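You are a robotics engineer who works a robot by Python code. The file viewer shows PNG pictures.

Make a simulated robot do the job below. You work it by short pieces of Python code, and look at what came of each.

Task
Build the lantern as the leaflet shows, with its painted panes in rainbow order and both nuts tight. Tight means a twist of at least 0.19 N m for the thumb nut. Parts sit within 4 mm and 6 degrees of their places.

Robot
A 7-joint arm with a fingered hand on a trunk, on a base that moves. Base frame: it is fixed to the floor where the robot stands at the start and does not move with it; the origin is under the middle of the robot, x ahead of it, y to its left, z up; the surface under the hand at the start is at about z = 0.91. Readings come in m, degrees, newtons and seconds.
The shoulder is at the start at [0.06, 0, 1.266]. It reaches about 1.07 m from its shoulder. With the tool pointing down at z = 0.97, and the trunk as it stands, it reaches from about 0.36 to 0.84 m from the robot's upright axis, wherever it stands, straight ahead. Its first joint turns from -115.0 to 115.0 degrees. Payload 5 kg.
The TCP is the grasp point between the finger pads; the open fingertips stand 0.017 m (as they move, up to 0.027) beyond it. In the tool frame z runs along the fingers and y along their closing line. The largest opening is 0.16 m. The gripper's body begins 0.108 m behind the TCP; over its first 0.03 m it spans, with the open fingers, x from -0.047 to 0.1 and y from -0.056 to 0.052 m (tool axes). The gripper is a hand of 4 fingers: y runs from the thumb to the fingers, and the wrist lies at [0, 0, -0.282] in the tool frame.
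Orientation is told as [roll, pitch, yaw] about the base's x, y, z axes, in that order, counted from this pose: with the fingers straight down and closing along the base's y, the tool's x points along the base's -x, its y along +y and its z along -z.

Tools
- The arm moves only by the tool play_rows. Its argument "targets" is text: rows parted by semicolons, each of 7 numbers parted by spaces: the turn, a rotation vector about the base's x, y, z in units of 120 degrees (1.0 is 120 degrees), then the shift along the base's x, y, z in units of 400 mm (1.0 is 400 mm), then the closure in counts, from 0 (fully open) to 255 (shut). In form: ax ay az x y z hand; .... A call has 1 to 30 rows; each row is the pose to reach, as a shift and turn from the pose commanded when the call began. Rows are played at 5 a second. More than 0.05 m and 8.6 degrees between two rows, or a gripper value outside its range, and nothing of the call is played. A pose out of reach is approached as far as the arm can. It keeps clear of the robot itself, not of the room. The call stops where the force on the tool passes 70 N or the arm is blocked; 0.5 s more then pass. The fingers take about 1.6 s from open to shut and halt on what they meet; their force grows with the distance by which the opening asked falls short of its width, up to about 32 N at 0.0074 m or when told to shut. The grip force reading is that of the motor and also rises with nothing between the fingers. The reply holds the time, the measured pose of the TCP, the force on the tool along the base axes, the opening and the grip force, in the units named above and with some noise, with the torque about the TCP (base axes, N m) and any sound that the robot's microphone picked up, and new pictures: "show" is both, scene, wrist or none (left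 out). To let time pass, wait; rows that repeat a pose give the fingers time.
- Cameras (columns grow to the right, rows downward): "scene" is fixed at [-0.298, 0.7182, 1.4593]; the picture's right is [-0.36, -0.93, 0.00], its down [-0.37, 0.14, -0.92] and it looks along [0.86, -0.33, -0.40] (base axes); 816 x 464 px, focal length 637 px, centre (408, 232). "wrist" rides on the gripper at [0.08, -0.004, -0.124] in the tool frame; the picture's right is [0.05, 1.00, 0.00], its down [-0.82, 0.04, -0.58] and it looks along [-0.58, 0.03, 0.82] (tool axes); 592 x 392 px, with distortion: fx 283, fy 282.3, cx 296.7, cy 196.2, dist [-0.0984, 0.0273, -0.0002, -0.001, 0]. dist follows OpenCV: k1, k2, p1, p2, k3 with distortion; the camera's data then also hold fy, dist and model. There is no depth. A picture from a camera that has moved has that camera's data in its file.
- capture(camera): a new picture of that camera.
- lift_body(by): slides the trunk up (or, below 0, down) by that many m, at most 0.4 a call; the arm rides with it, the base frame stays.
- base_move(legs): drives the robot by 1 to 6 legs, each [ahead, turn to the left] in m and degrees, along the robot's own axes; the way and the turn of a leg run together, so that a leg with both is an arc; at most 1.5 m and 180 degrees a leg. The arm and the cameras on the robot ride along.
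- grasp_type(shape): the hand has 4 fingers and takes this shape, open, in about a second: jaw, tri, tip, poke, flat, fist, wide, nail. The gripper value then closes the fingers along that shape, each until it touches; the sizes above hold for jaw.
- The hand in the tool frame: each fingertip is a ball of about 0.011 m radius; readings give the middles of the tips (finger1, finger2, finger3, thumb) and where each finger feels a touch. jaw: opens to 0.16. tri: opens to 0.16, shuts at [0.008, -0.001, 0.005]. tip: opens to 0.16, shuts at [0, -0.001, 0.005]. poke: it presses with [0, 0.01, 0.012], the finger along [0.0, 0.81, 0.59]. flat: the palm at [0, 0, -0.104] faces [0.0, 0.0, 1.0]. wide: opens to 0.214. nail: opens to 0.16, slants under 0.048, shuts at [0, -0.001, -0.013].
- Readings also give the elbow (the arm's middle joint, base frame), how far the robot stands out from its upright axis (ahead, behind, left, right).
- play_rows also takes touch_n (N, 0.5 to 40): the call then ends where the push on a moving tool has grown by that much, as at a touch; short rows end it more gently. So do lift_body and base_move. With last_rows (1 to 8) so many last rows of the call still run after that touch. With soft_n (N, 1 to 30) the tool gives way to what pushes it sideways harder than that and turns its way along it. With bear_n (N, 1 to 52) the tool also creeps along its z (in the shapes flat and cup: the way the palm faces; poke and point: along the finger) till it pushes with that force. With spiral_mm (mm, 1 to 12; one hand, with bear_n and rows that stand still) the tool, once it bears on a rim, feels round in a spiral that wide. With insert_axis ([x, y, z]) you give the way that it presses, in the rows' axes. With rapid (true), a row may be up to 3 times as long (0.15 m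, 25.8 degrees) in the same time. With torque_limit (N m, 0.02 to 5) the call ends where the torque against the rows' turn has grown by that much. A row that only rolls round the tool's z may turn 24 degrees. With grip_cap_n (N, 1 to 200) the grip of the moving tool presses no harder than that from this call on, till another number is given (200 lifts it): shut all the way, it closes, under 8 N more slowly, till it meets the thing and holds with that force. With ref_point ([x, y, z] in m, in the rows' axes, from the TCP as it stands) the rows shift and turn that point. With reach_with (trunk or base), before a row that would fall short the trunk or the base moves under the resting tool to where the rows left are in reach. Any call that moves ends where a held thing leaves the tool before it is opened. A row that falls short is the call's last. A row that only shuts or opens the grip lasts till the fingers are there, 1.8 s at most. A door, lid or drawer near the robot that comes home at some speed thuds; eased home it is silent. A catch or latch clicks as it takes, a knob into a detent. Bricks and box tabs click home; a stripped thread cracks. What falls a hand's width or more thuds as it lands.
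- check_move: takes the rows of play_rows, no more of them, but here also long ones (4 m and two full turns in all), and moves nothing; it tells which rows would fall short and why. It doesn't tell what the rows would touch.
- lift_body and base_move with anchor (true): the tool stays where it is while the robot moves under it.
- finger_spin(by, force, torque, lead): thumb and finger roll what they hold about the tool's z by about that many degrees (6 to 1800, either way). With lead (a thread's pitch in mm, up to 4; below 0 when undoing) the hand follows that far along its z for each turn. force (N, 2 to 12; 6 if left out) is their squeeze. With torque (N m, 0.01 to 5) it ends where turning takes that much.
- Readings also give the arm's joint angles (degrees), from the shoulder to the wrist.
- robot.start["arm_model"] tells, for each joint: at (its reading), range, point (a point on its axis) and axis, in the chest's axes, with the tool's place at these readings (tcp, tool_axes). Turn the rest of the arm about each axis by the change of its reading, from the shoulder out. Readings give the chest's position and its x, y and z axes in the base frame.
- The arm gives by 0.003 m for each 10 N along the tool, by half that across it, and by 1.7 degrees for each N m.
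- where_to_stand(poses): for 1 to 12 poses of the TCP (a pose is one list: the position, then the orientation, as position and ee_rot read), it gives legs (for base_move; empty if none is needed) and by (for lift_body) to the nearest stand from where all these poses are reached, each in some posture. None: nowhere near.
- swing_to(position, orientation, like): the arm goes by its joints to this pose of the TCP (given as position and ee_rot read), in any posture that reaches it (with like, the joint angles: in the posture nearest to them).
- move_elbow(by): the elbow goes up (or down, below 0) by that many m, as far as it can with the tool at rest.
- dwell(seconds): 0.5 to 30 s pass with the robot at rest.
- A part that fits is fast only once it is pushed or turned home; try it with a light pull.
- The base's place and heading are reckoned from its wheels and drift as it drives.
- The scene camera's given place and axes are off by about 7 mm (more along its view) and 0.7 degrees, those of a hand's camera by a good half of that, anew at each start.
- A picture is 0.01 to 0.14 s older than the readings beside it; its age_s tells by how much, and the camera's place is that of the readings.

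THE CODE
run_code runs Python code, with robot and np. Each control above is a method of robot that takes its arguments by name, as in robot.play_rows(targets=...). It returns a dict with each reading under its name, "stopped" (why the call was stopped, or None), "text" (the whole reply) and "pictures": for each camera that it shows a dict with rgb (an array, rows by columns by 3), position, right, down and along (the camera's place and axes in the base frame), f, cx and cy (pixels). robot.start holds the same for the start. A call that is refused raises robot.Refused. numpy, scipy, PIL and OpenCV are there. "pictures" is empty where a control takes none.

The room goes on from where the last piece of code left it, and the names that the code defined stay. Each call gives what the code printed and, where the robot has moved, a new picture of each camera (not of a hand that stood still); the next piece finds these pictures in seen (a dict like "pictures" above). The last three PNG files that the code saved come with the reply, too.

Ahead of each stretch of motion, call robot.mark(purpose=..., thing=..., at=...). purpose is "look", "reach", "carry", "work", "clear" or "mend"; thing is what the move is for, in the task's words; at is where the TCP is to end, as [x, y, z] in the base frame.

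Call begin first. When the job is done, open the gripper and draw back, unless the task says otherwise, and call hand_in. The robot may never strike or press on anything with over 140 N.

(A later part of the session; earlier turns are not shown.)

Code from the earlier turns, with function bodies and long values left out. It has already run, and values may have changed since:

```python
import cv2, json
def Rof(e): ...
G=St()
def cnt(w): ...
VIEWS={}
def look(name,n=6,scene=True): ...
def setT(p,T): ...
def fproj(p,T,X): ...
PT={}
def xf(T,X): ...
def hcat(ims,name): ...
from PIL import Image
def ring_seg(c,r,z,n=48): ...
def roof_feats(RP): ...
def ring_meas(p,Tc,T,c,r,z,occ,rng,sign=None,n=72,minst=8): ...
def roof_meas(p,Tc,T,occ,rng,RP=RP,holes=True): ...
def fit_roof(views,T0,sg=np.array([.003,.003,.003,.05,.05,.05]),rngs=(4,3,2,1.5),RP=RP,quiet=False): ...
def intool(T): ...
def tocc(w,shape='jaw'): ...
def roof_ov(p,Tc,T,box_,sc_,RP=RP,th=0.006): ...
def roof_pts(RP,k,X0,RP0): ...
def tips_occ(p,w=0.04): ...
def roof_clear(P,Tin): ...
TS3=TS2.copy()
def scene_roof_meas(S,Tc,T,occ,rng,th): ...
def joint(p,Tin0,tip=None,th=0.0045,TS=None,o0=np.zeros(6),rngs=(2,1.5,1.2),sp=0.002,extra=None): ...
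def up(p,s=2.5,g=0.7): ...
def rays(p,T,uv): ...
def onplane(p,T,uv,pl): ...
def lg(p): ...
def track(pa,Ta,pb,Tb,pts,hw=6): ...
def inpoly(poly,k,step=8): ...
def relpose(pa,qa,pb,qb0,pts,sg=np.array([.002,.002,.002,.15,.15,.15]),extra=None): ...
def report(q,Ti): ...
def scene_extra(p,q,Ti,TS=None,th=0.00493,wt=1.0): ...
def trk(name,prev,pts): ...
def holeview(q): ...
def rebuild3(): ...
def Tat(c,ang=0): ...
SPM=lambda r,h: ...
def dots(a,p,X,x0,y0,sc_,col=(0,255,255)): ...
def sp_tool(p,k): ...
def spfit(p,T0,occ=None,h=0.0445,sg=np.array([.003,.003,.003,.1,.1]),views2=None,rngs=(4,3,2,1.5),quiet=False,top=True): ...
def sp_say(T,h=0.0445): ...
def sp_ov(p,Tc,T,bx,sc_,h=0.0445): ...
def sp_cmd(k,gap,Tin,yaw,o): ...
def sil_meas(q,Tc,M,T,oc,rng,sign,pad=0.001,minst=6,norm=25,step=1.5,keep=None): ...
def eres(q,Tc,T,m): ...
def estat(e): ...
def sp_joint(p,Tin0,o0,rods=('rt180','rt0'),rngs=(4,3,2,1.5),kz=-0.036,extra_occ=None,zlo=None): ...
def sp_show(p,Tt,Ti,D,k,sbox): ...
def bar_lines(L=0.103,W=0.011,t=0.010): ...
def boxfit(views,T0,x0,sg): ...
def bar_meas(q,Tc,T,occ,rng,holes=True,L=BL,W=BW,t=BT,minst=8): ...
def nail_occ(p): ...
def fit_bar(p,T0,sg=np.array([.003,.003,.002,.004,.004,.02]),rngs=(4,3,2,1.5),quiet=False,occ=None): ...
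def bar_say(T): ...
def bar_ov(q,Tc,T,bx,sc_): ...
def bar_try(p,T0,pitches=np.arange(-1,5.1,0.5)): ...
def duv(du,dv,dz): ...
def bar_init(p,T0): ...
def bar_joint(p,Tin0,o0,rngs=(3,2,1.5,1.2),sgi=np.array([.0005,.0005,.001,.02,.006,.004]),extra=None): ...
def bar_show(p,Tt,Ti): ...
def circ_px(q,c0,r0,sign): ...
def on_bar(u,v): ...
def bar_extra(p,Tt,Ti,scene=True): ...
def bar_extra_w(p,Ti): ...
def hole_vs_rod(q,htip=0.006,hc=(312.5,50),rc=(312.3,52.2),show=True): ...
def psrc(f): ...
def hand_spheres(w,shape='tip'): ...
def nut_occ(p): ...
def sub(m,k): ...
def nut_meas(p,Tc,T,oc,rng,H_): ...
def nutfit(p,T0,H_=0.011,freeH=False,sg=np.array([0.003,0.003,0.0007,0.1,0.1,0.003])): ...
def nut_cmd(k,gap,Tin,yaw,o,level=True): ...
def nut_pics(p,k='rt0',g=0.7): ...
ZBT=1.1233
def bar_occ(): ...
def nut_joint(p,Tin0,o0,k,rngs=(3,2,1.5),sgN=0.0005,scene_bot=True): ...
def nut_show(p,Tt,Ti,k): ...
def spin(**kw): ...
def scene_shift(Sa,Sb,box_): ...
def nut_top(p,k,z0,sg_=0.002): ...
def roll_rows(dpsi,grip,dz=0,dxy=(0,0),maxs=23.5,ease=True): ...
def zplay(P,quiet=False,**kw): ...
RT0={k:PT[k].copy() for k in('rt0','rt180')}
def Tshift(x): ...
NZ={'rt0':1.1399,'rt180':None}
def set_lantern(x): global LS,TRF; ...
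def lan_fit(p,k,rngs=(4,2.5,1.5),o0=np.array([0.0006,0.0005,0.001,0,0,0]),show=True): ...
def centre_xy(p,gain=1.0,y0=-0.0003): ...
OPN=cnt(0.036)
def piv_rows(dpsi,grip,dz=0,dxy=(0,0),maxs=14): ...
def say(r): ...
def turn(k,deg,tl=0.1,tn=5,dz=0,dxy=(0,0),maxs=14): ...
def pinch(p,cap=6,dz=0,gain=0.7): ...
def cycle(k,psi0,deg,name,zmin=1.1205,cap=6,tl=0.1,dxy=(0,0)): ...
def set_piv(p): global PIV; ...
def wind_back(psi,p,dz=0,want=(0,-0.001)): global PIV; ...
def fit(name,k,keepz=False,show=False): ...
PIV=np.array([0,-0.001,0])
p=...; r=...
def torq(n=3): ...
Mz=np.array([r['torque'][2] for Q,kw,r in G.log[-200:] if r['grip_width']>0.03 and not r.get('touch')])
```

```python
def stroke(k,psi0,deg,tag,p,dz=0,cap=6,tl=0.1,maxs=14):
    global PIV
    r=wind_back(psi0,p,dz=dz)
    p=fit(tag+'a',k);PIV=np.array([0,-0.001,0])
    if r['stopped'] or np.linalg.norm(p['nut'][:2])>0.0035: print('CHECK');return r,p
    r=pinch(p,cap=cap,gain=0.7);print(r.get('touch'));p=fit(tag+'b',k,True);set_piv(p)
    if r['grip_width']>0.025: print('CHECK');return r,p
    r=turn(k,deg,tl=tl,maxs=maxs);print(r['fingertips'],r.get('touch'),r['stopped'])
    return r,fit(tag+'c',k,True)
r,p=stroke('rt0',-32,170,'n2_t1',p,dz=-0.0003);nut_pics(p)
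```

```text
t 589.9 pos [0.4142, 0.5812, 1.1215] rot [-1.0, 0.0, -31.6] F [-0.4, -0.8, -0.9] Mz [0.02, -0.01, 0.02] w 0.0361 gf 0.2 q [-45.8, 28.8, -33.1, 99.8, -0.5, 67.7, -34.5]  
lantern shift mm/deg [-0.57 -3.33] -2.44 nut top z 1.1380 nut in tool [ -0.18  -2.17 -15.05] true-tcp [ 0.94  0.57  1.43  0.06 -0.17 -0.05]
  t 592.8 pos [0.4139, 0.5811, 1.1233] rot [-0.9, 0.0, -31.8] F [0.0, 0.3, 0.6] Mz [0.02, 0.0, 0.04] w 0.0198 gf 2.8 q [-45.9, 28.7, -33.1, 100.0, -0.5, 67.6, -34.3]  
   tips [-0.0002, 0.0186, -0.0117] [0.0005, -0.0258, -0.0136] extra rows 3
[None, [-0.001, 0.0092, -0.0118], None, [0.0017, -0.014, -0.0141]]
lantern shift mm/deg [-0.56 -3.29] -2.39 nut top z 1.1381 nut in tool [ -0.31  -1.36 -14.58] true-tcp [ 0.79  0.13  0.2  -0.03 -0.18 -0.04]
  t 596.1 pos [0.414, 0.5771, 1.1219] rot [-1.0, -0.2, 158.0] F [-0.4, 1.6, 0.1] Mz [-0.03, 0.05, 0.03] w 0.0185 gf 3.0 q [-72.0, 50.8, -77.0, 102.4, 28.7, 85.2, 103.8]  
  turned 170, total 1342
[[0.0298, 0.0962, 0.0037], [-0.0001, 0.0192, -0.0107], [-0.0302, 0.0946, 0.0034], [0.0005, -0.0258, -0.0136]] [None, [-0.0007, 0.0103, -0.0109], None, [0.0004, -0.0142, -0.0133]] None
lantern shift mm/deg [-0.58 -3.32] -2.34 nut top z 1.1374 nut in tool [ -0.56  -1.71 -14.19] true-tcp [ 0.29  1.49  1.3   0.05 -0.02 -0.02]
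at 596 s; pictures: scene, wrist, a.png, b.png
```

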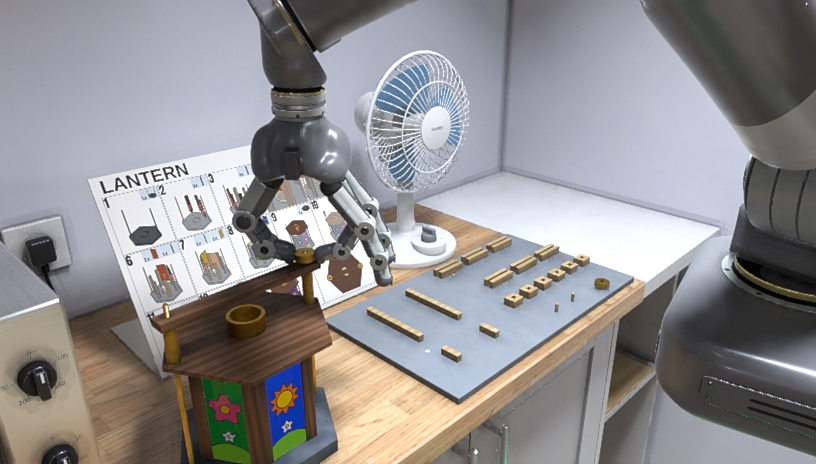

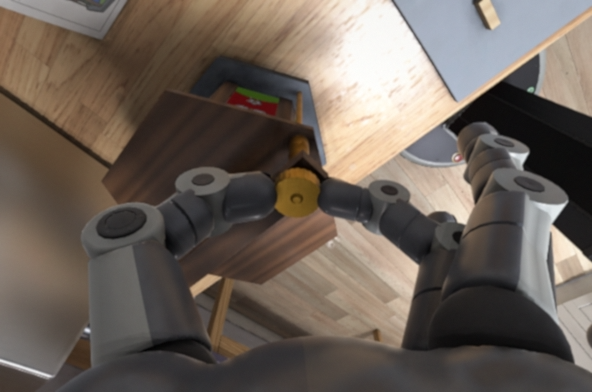

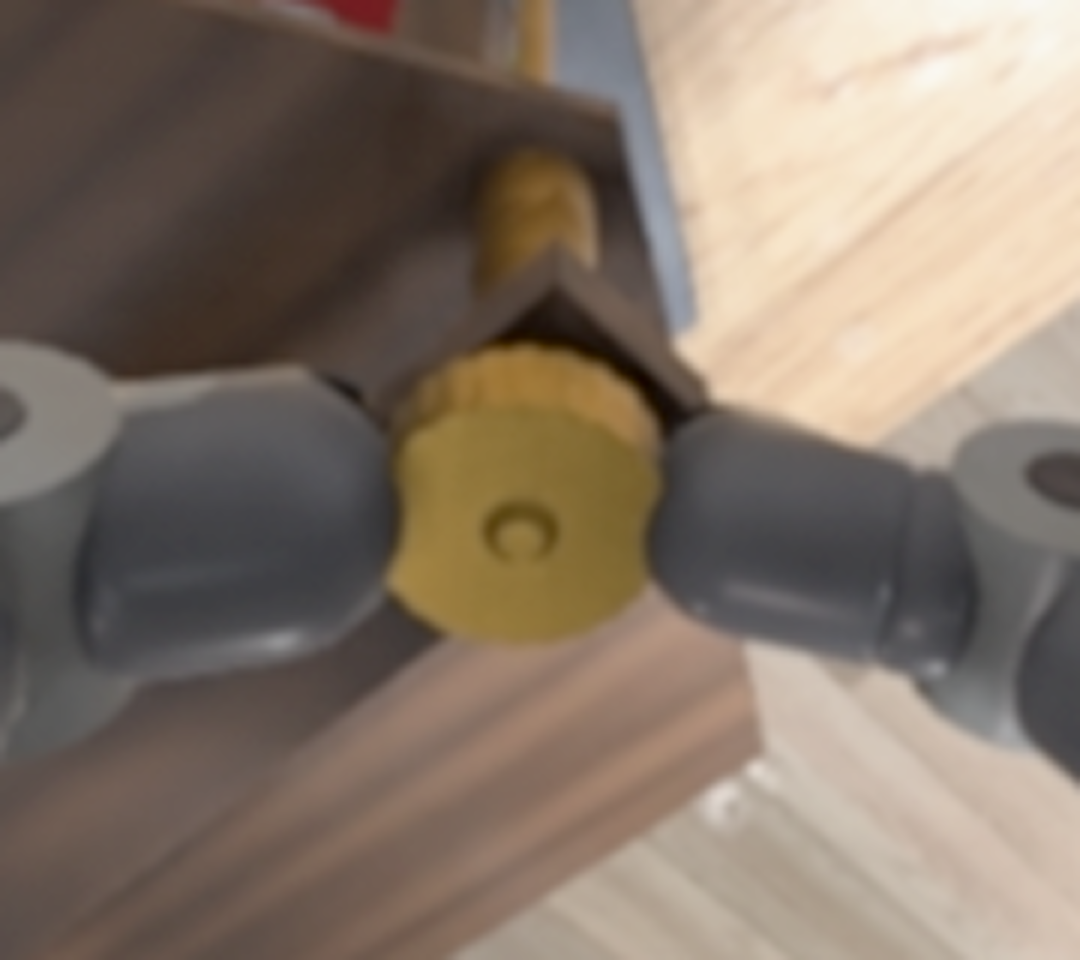

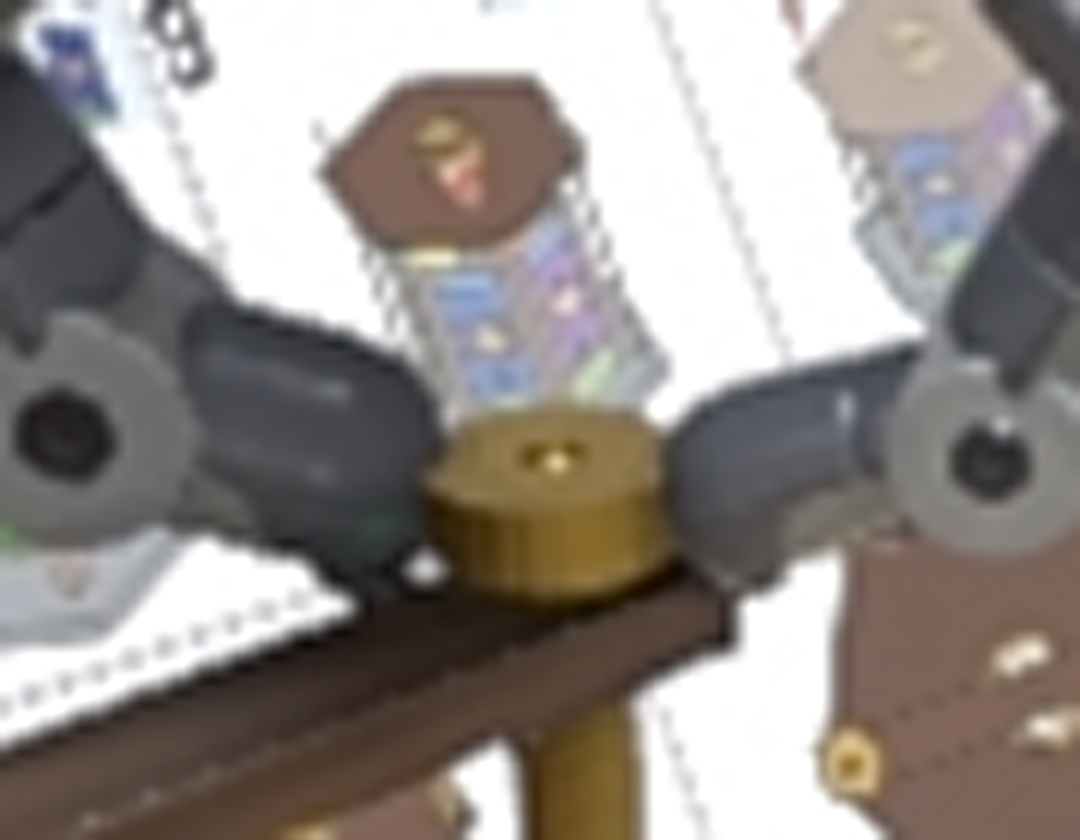

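```python
ims=[]
an=np.linspace(0,2*np.pi,36,endpoint=False);ring=lambda r,z:np.c_[r*np.cos(an),r*np.sin(an),np.full(36,z)]
for k,zt in(('n2_c',1.1507),('n2_d',1.1437),('n2_f',1.1408),('n2_s1',1.1399)):
    S=VIEWS[k]['S'];c=fproj(S,TS3,np.r_[RT0['rt0'][:2],1.13])[0].astype(int);x0,y0=c[0]-14,c[1]-22
    b=cv2.resize((255*np.clip(S['rgb'][y0:y0+38,x0:x0+26]/160.,0,1)**0.75).astype(np.uint8),None,fx=18,fy=18,interpolation=cv2.INTER_CUBIC)
    T=Tat(np.r_[RT0['rt0'][:2],zt]);fr=lambda X:X[X[:,0]<0]
    dots(b,setT(S,TS3),xf(T,np.vstack([fr(ring(0.013,0)),fr(ring(0.013,-0.009))])),x0,y0,18)
    dots(b,setT(S,TS3),xf(T,fr(ring(0.006,-0.014))),x0,y0,18,col=(255,0,0))
    dots(b,setT(S,TS3),xf(Tat(np.r_[RT0['rt0'][:2],ZBT]),fr(ring(0.0035,0))),x0,y0,18,col=(0,255,0));ims.append(b)
hcat(ims,'a.png')
S=VIEWS['n2_t1a']['S'];c=fproj(S,TS3,np.r_[PT['rt0'][:2],1.125])[0].astype(int);x0,y0=c[0]-25,c[1]-20
b=cv2.resize((255*np.clip(S['rgb'][y0:y0+44,x0:x0+50]/160.,0,1)**0.75).astype(np.uint8),None,fx=20,fy=20,interpolation=cv2.INTER_CUBIC)
e=(PT['rt0']-PT['rt180'])[:2];e/=np.linalg.norm(e);Tb_=Tat(np.r_[PT['rt0'][:2],ZBT],np.degrees(np.arctan2(e[1],e[0])))
X=np.array([[x,y,z] for x in np.arange(-0.03,0.0141,0.002) for y,z in((-0.011,0),(-0.011,-0.008),(0.011,0))]);dots(b,setT(S,TS3),xf(Tb_,X),x0,y0,20);Image.fromarray(b).save('b.png')
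a=VIEWS['n2_s1']['rgb'][15:115,25:145].astype(np.uint8);Image.fromarray(cv2.resize(np.rot90(a,-1).copy(),None,fx=8,fy=8,interpolation=cv2.INTER_CUBIC)).save('c.png')
```

```text
at 596 s; pictures: a.png, b.png, c.png
```

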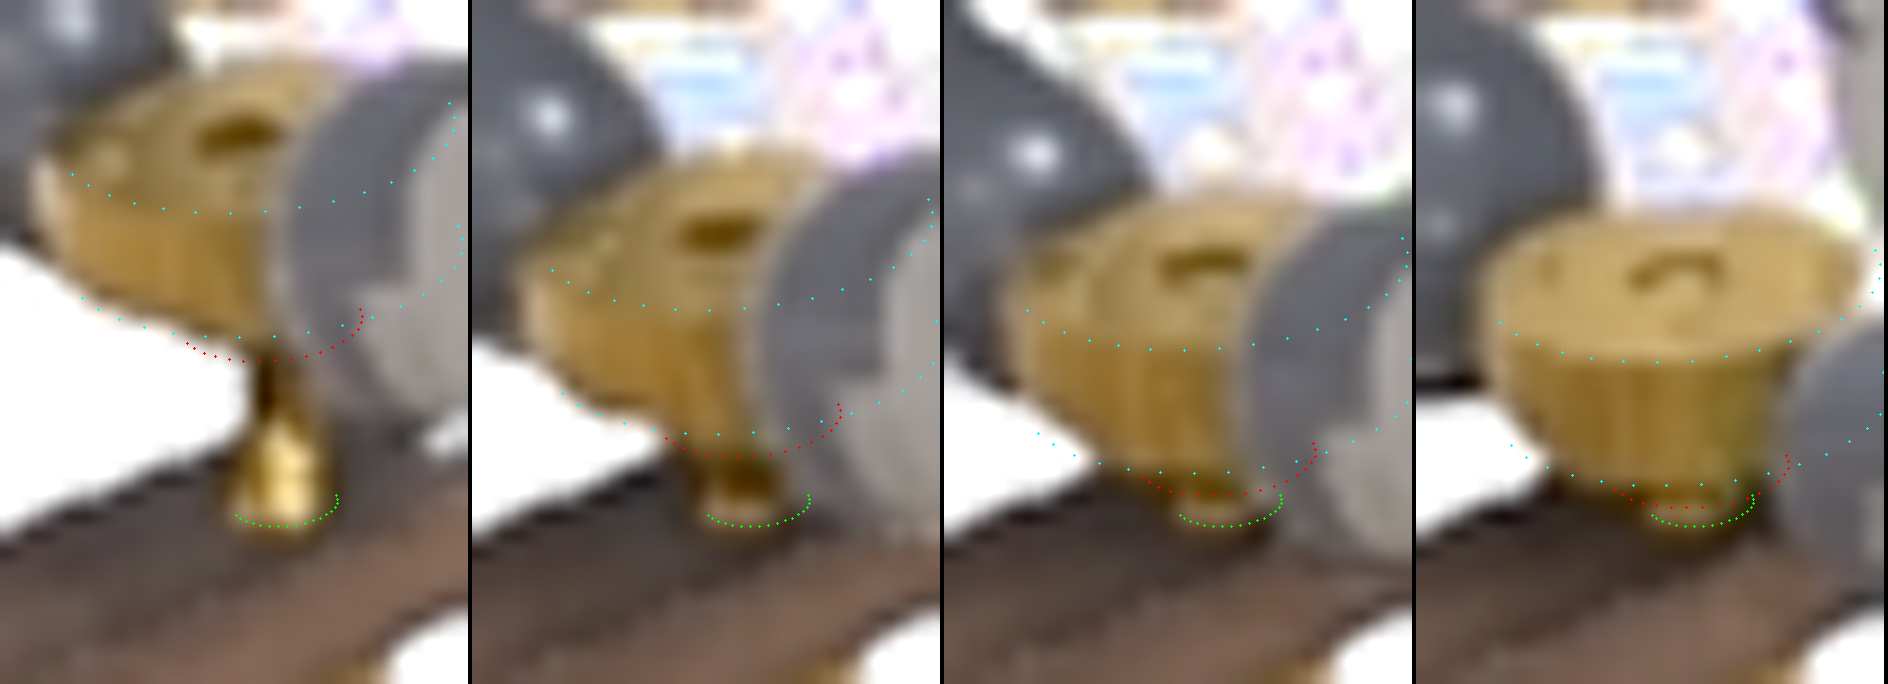

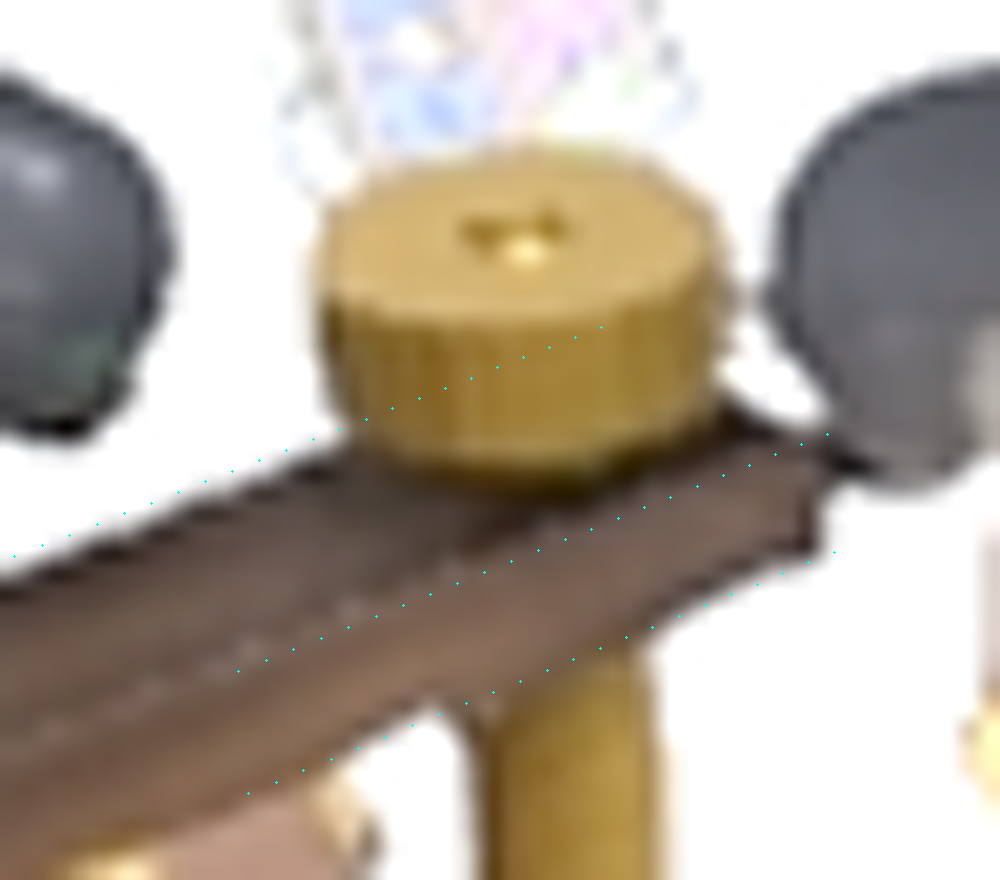

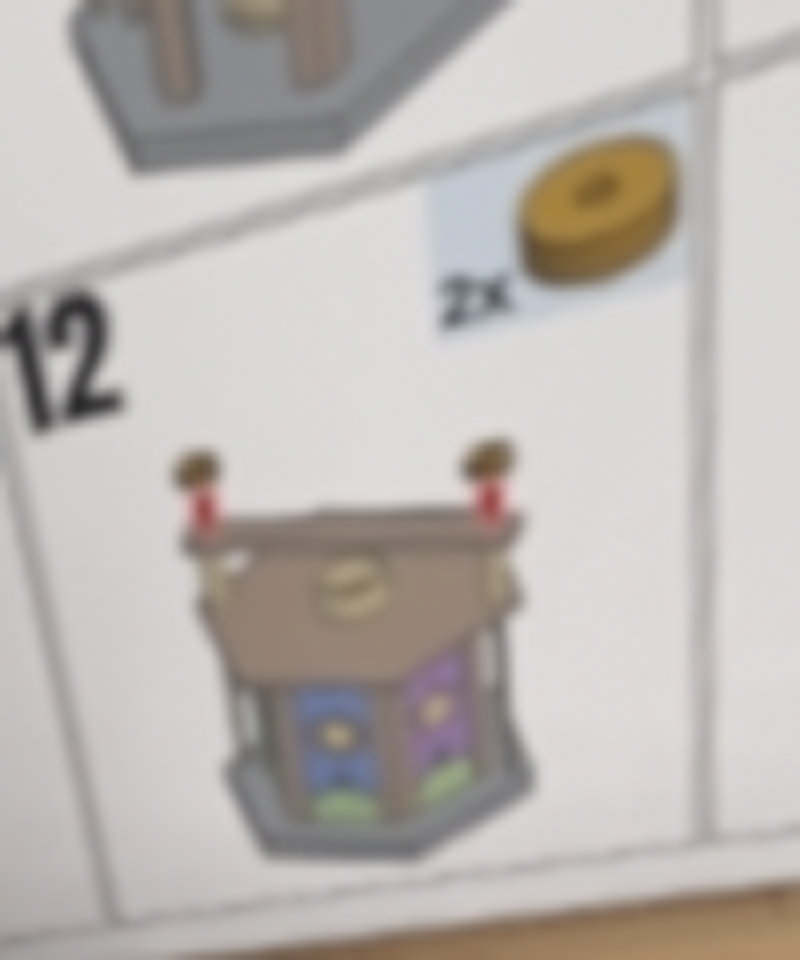

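```python
p=VIEWS['n2_t1c'];set_piv(p);psi=-41;d=Rof([0,0,psi])@np.r_[PIV[:2]-np.array([0,-0.0006]),0]
P=piv_rows(psi-G.cmd[5],OPN,0,d[:2]);P[:,2]-=0.003*np.clip((P[:,5]+104)/(psi+104-8),0,1)
r=zplay([np.r_[G.cmd,OPN]],quiet=True);r=zplay(P,quiet=True,touch_n=3);say(r);print(r.get('touch'))
p=fit('n2_t2a','rt0');nut_pics(p)
```

```text
t 600.6 pos [0.4124, 0.581, 1.1202] rot [-1.1, -0.3, -40.7] F [-0.2, 1.0, -0.6] Mz [-0.02, -0.02, 0.02] w 0.0363 gf 0.0 q [-47.2, 29.3, -34.7, 100.3, 0.6, 67.5, -26.1]  
None
lantern shift mm/deg [-0.64 -3.31] -2.47 nut top z 1.1376 nut in tool [ -1.5   -0.35 -17.28] true-tcp [ 0.74 -0.03  0.14  0.07 -0.22 -0.06]
at 601 s; pictures: scene, wrist, a.png, b.png
```

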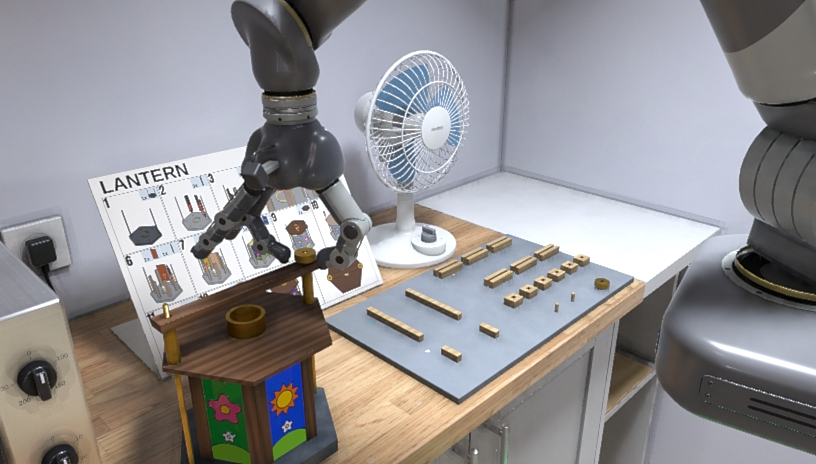

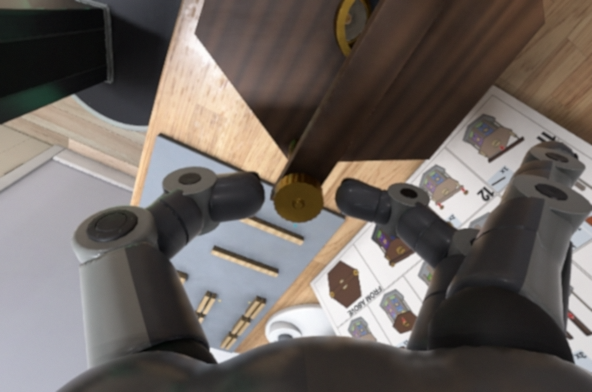

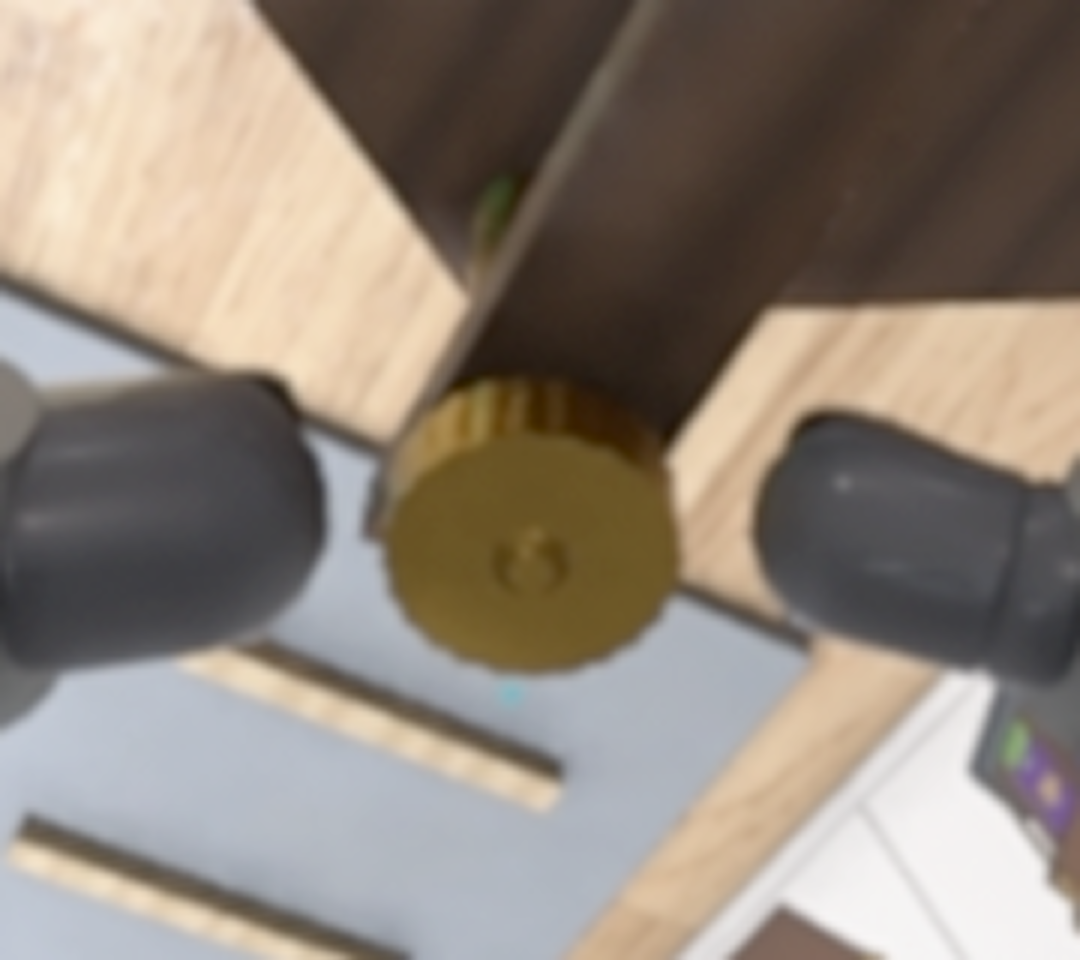

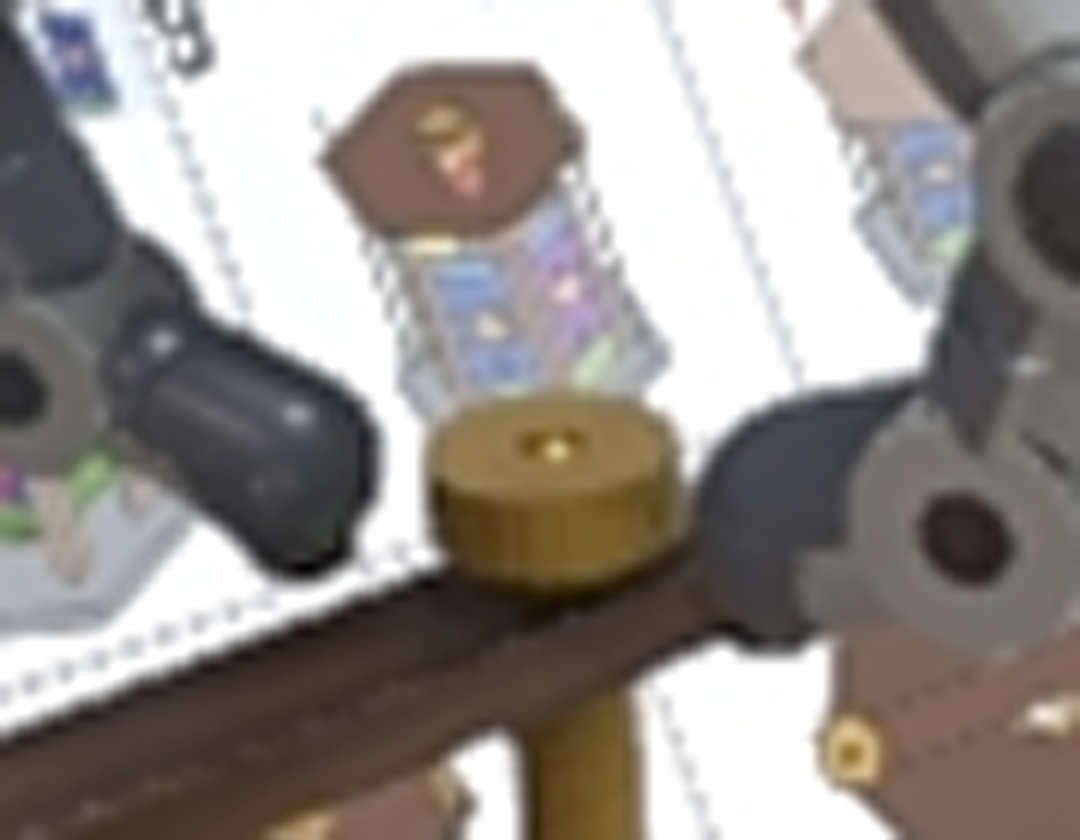

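```python
PIV=np.array([0,-0.0006,0])
r=pinch(p,cap=12,gain=0.75,dz=-0.0004);print(r.get('touch'),r.get('mean force'))
p=fit('n2_t2b','rt0',True);set_piv(p);nut_pics(p)
```

```text
t 602.0 pos [0.414, 0.5789, 1.1187] rot [-1.0, -0.3, -41.2] F [1.1, 0.9, 0.4] Mz [-0.02, -0.01, -0.13] w 0.0218 gf 11.9 q [-47.0, 29.3, -34.8, 100.3, 0.7, 67.4, -26.0]  
   tips [-0.0002, 0.0208, -0.0117] [-0.0002, -0.0257, -0.0141] extra rows 0
[None, [0.0055, 0.0134, -0.0055], None, [-0.0047, -0.0161, -0.0055]] [0.4, -0.05, 0.05]
lantern shift mm/deg [-0.56 -3.25] -2.43 nut top z 1.1376 nut in tool [  1.33  -0.47 -17.87] true-tcp [ 1.48  0.39  1.06 -0.04 -0.21 -0.02]
at 602 s; pictures: scene, wrist, a.png, b.png
```

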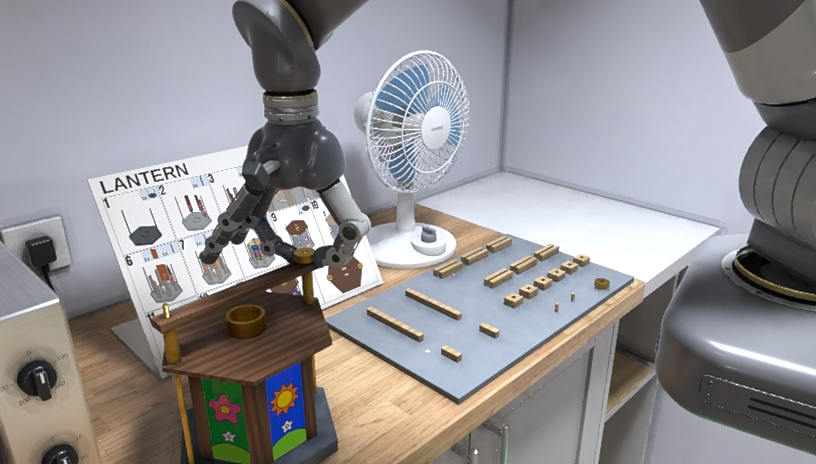

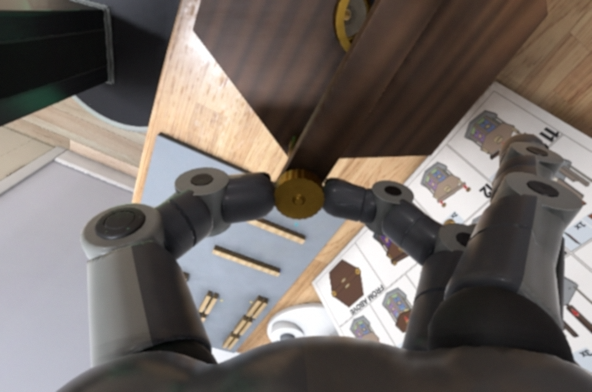

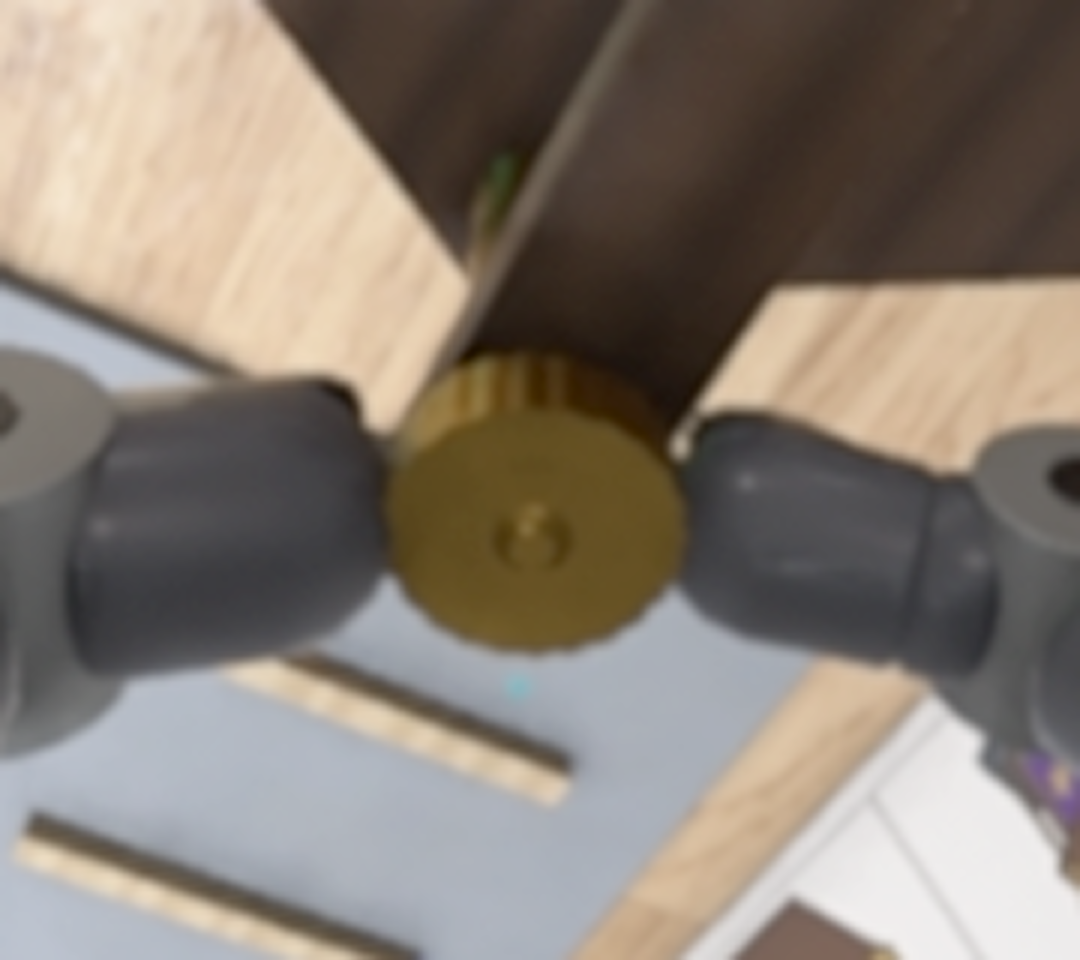

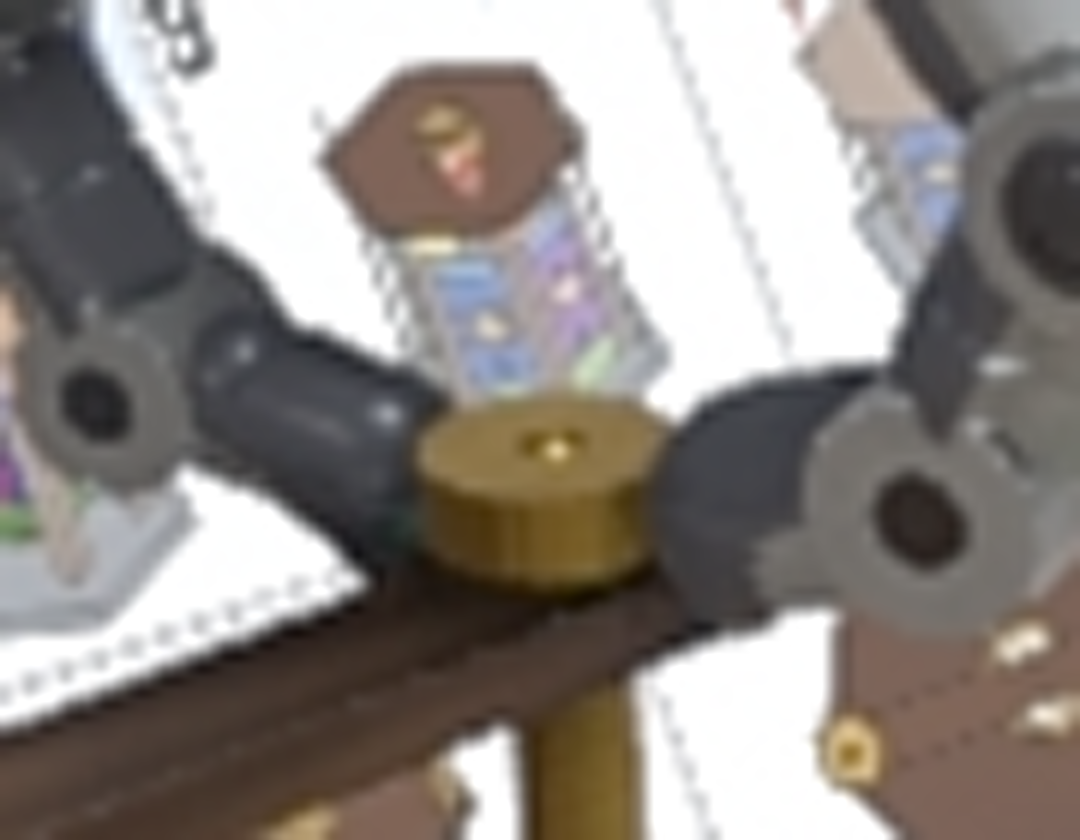

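```python
r=turn('rt0',33,tl=0.3,tn=6,maxs=5,dxy=(Rof([0,0,-60])@np.array([0.0004,0,0]))[:2]);print(r['fingertips'],r.get('touch'),r['stopped'])
p=fit('n2_t2c','rt0',True);nut_pics(p)
```

```text
t 604.1 pos [0.4142, 0.579, 1.1194] rot [-1.1, -0.2, -73.6] F [1.7, -0.3, 0.2] Mz [0.03, 0.03, -0.01] w 0.0187 gf 8.9 q [-52.6, 31.5, -42.9, 100.4, 5.9, 69.2, 1.4]  
  turned 32, total 1374
[[0.0294, 0.0961, 0.0041], [-0.0001, 0.0189, -0.0107], [-0.0292, 0.0953, 0.0037], [-0.0005, -0.0241, -0.0137]] [None, [0.0004, 0.0115, -0.0107], None, [-0.0016, -0.0139, -0.0144]] None
lantern shift mm/deg [-0.55 -3.32] -2.37 nut top z 1.1377 nut in tool [  0.45  -0.63 -17.29] true-tcp [ 0.64  0.68  0.99  0.13 -0.14 -0.04]
at 604 s; pictures: scene, wrist, a.png, b.png
```

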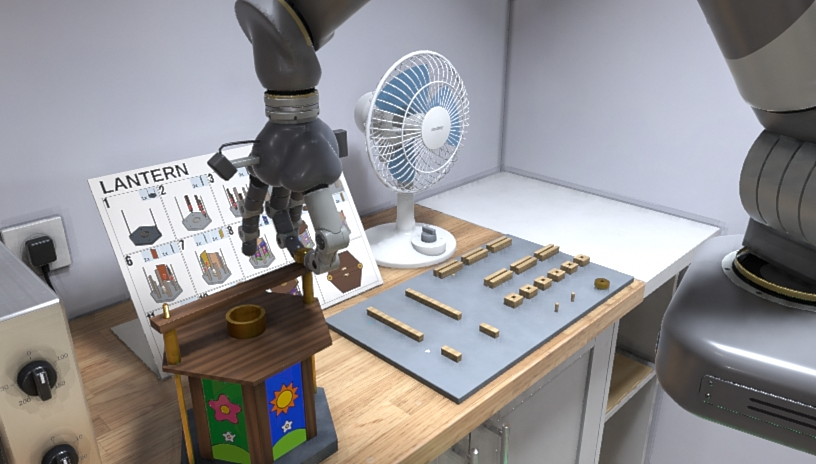

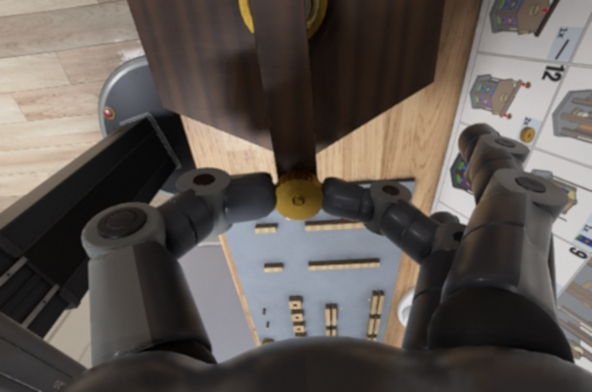

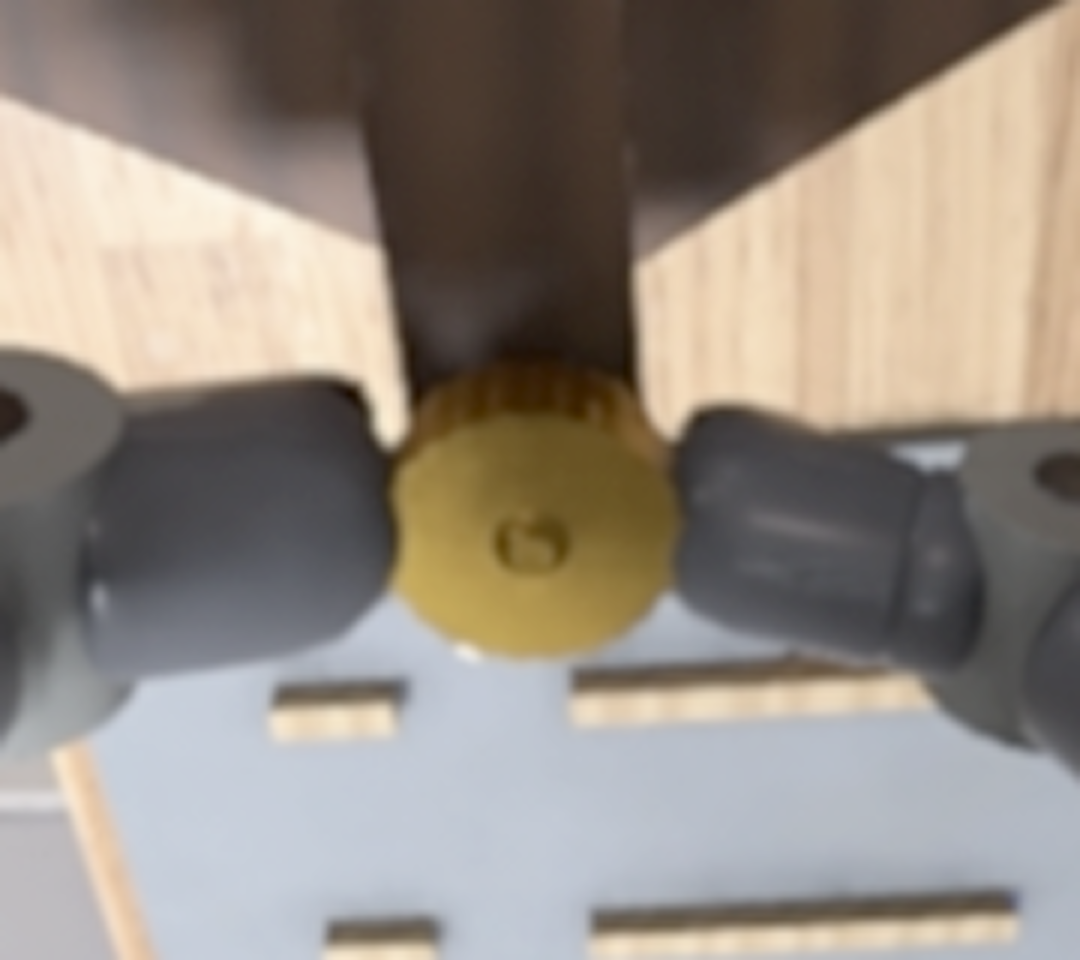

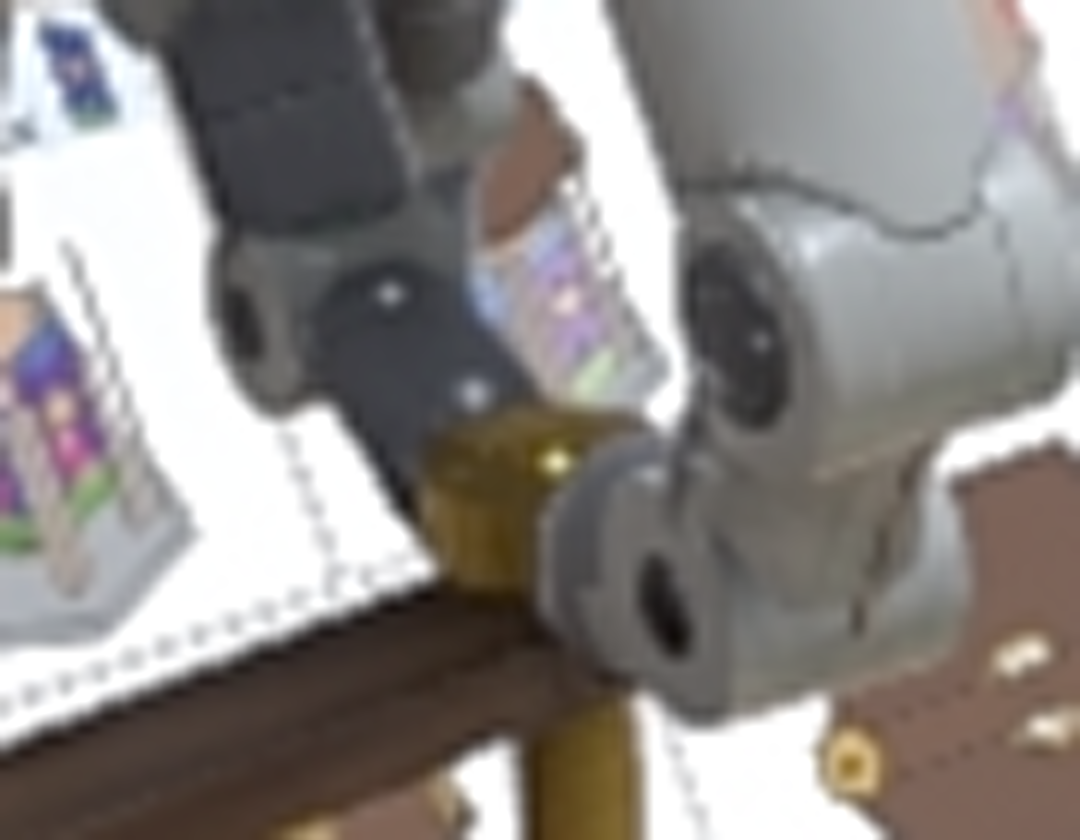

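```python
p=VIEWS['n2_t2c'];set_piv(p)
r=robot.grasp_type(shape='tip');G.last=r;G.grip=0;say(r);print(r['fingertips'])
_nail_occ=nail_occ
def nail_occ(p): return _nail_occ(p) if p['tips'][1][2]<-0.005 else np.vstack([tips_occ(p)[:],_nail_occ(p)[-1:]])
OPN=cnt(0.042);psi=-24
d=Rof([0,0,psi])@np.r_[PIV[:2]-np.array([0,-0.001]),0]
P=piv_rows(psi-G.cmd[5],OPN,0,d[:2],maxs=9);n=len(P);f=np.arange(1,n+1)/n
P[:,2]+=(1.1366-p['true'][2])*np.clip(f*1.8,0,1);P[:,6]=OPN*np.clip(f*1.2,0,1);print(n)
r=zplay(P,quiet=True,touch_n=3);say(r);print(r['fingertips'],r.get('touch'))
p=fit('n2_u1a','rt0');nut_pics(p)
```

```text
t 605.0 pos [0.4118, 0.5793, 1.1206] rot [-1.0, -0.3, -73.6] F [0.0, -0.5, 0.1] Mz [-0.03, 0.04, 0.02] w 0.1567 gf 0.1 q [-52.7, 31.4, -42.9, 100.5, 5.9, 69.2, 1.4]  
[[0.0299, 0.1228, -0.0123], [-0.0008, 0.0838, 0.007], [-0.0302, 0.1229, -0.0128], [0.0, -0.0876, 0.0063]]
7
  t 606.9 pos [0.4134, 0.579, 1.135] rot [-0.8, -0.2, -24.0] F [-0.1, -0.1, 0.5] Mz [-0.02, 0.0, 0.02] w 0.0624 gf 0.1 q [-45.2, 27.1, -31.9, 99.8, -3.0, 68.6, -40.9]  
[[0.0291, 0.1252, -0.0148], [0.0, 0.0336, 0.0057], [-0.0304, 0.1252, -0.0143], [0.0002, -0.0517, 0.0042]] None
lantern shift mm/deg [-0.5  -3.34] -2.35 nut top z 1.1373 nut in tool [ 0.09  0.54 -1.46] true-tcp [ 0.9   0.56  0.87 -0.08 -0.13 -0.05]
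at 607 s; pictures: scene, wrist, a.png, b.png
```

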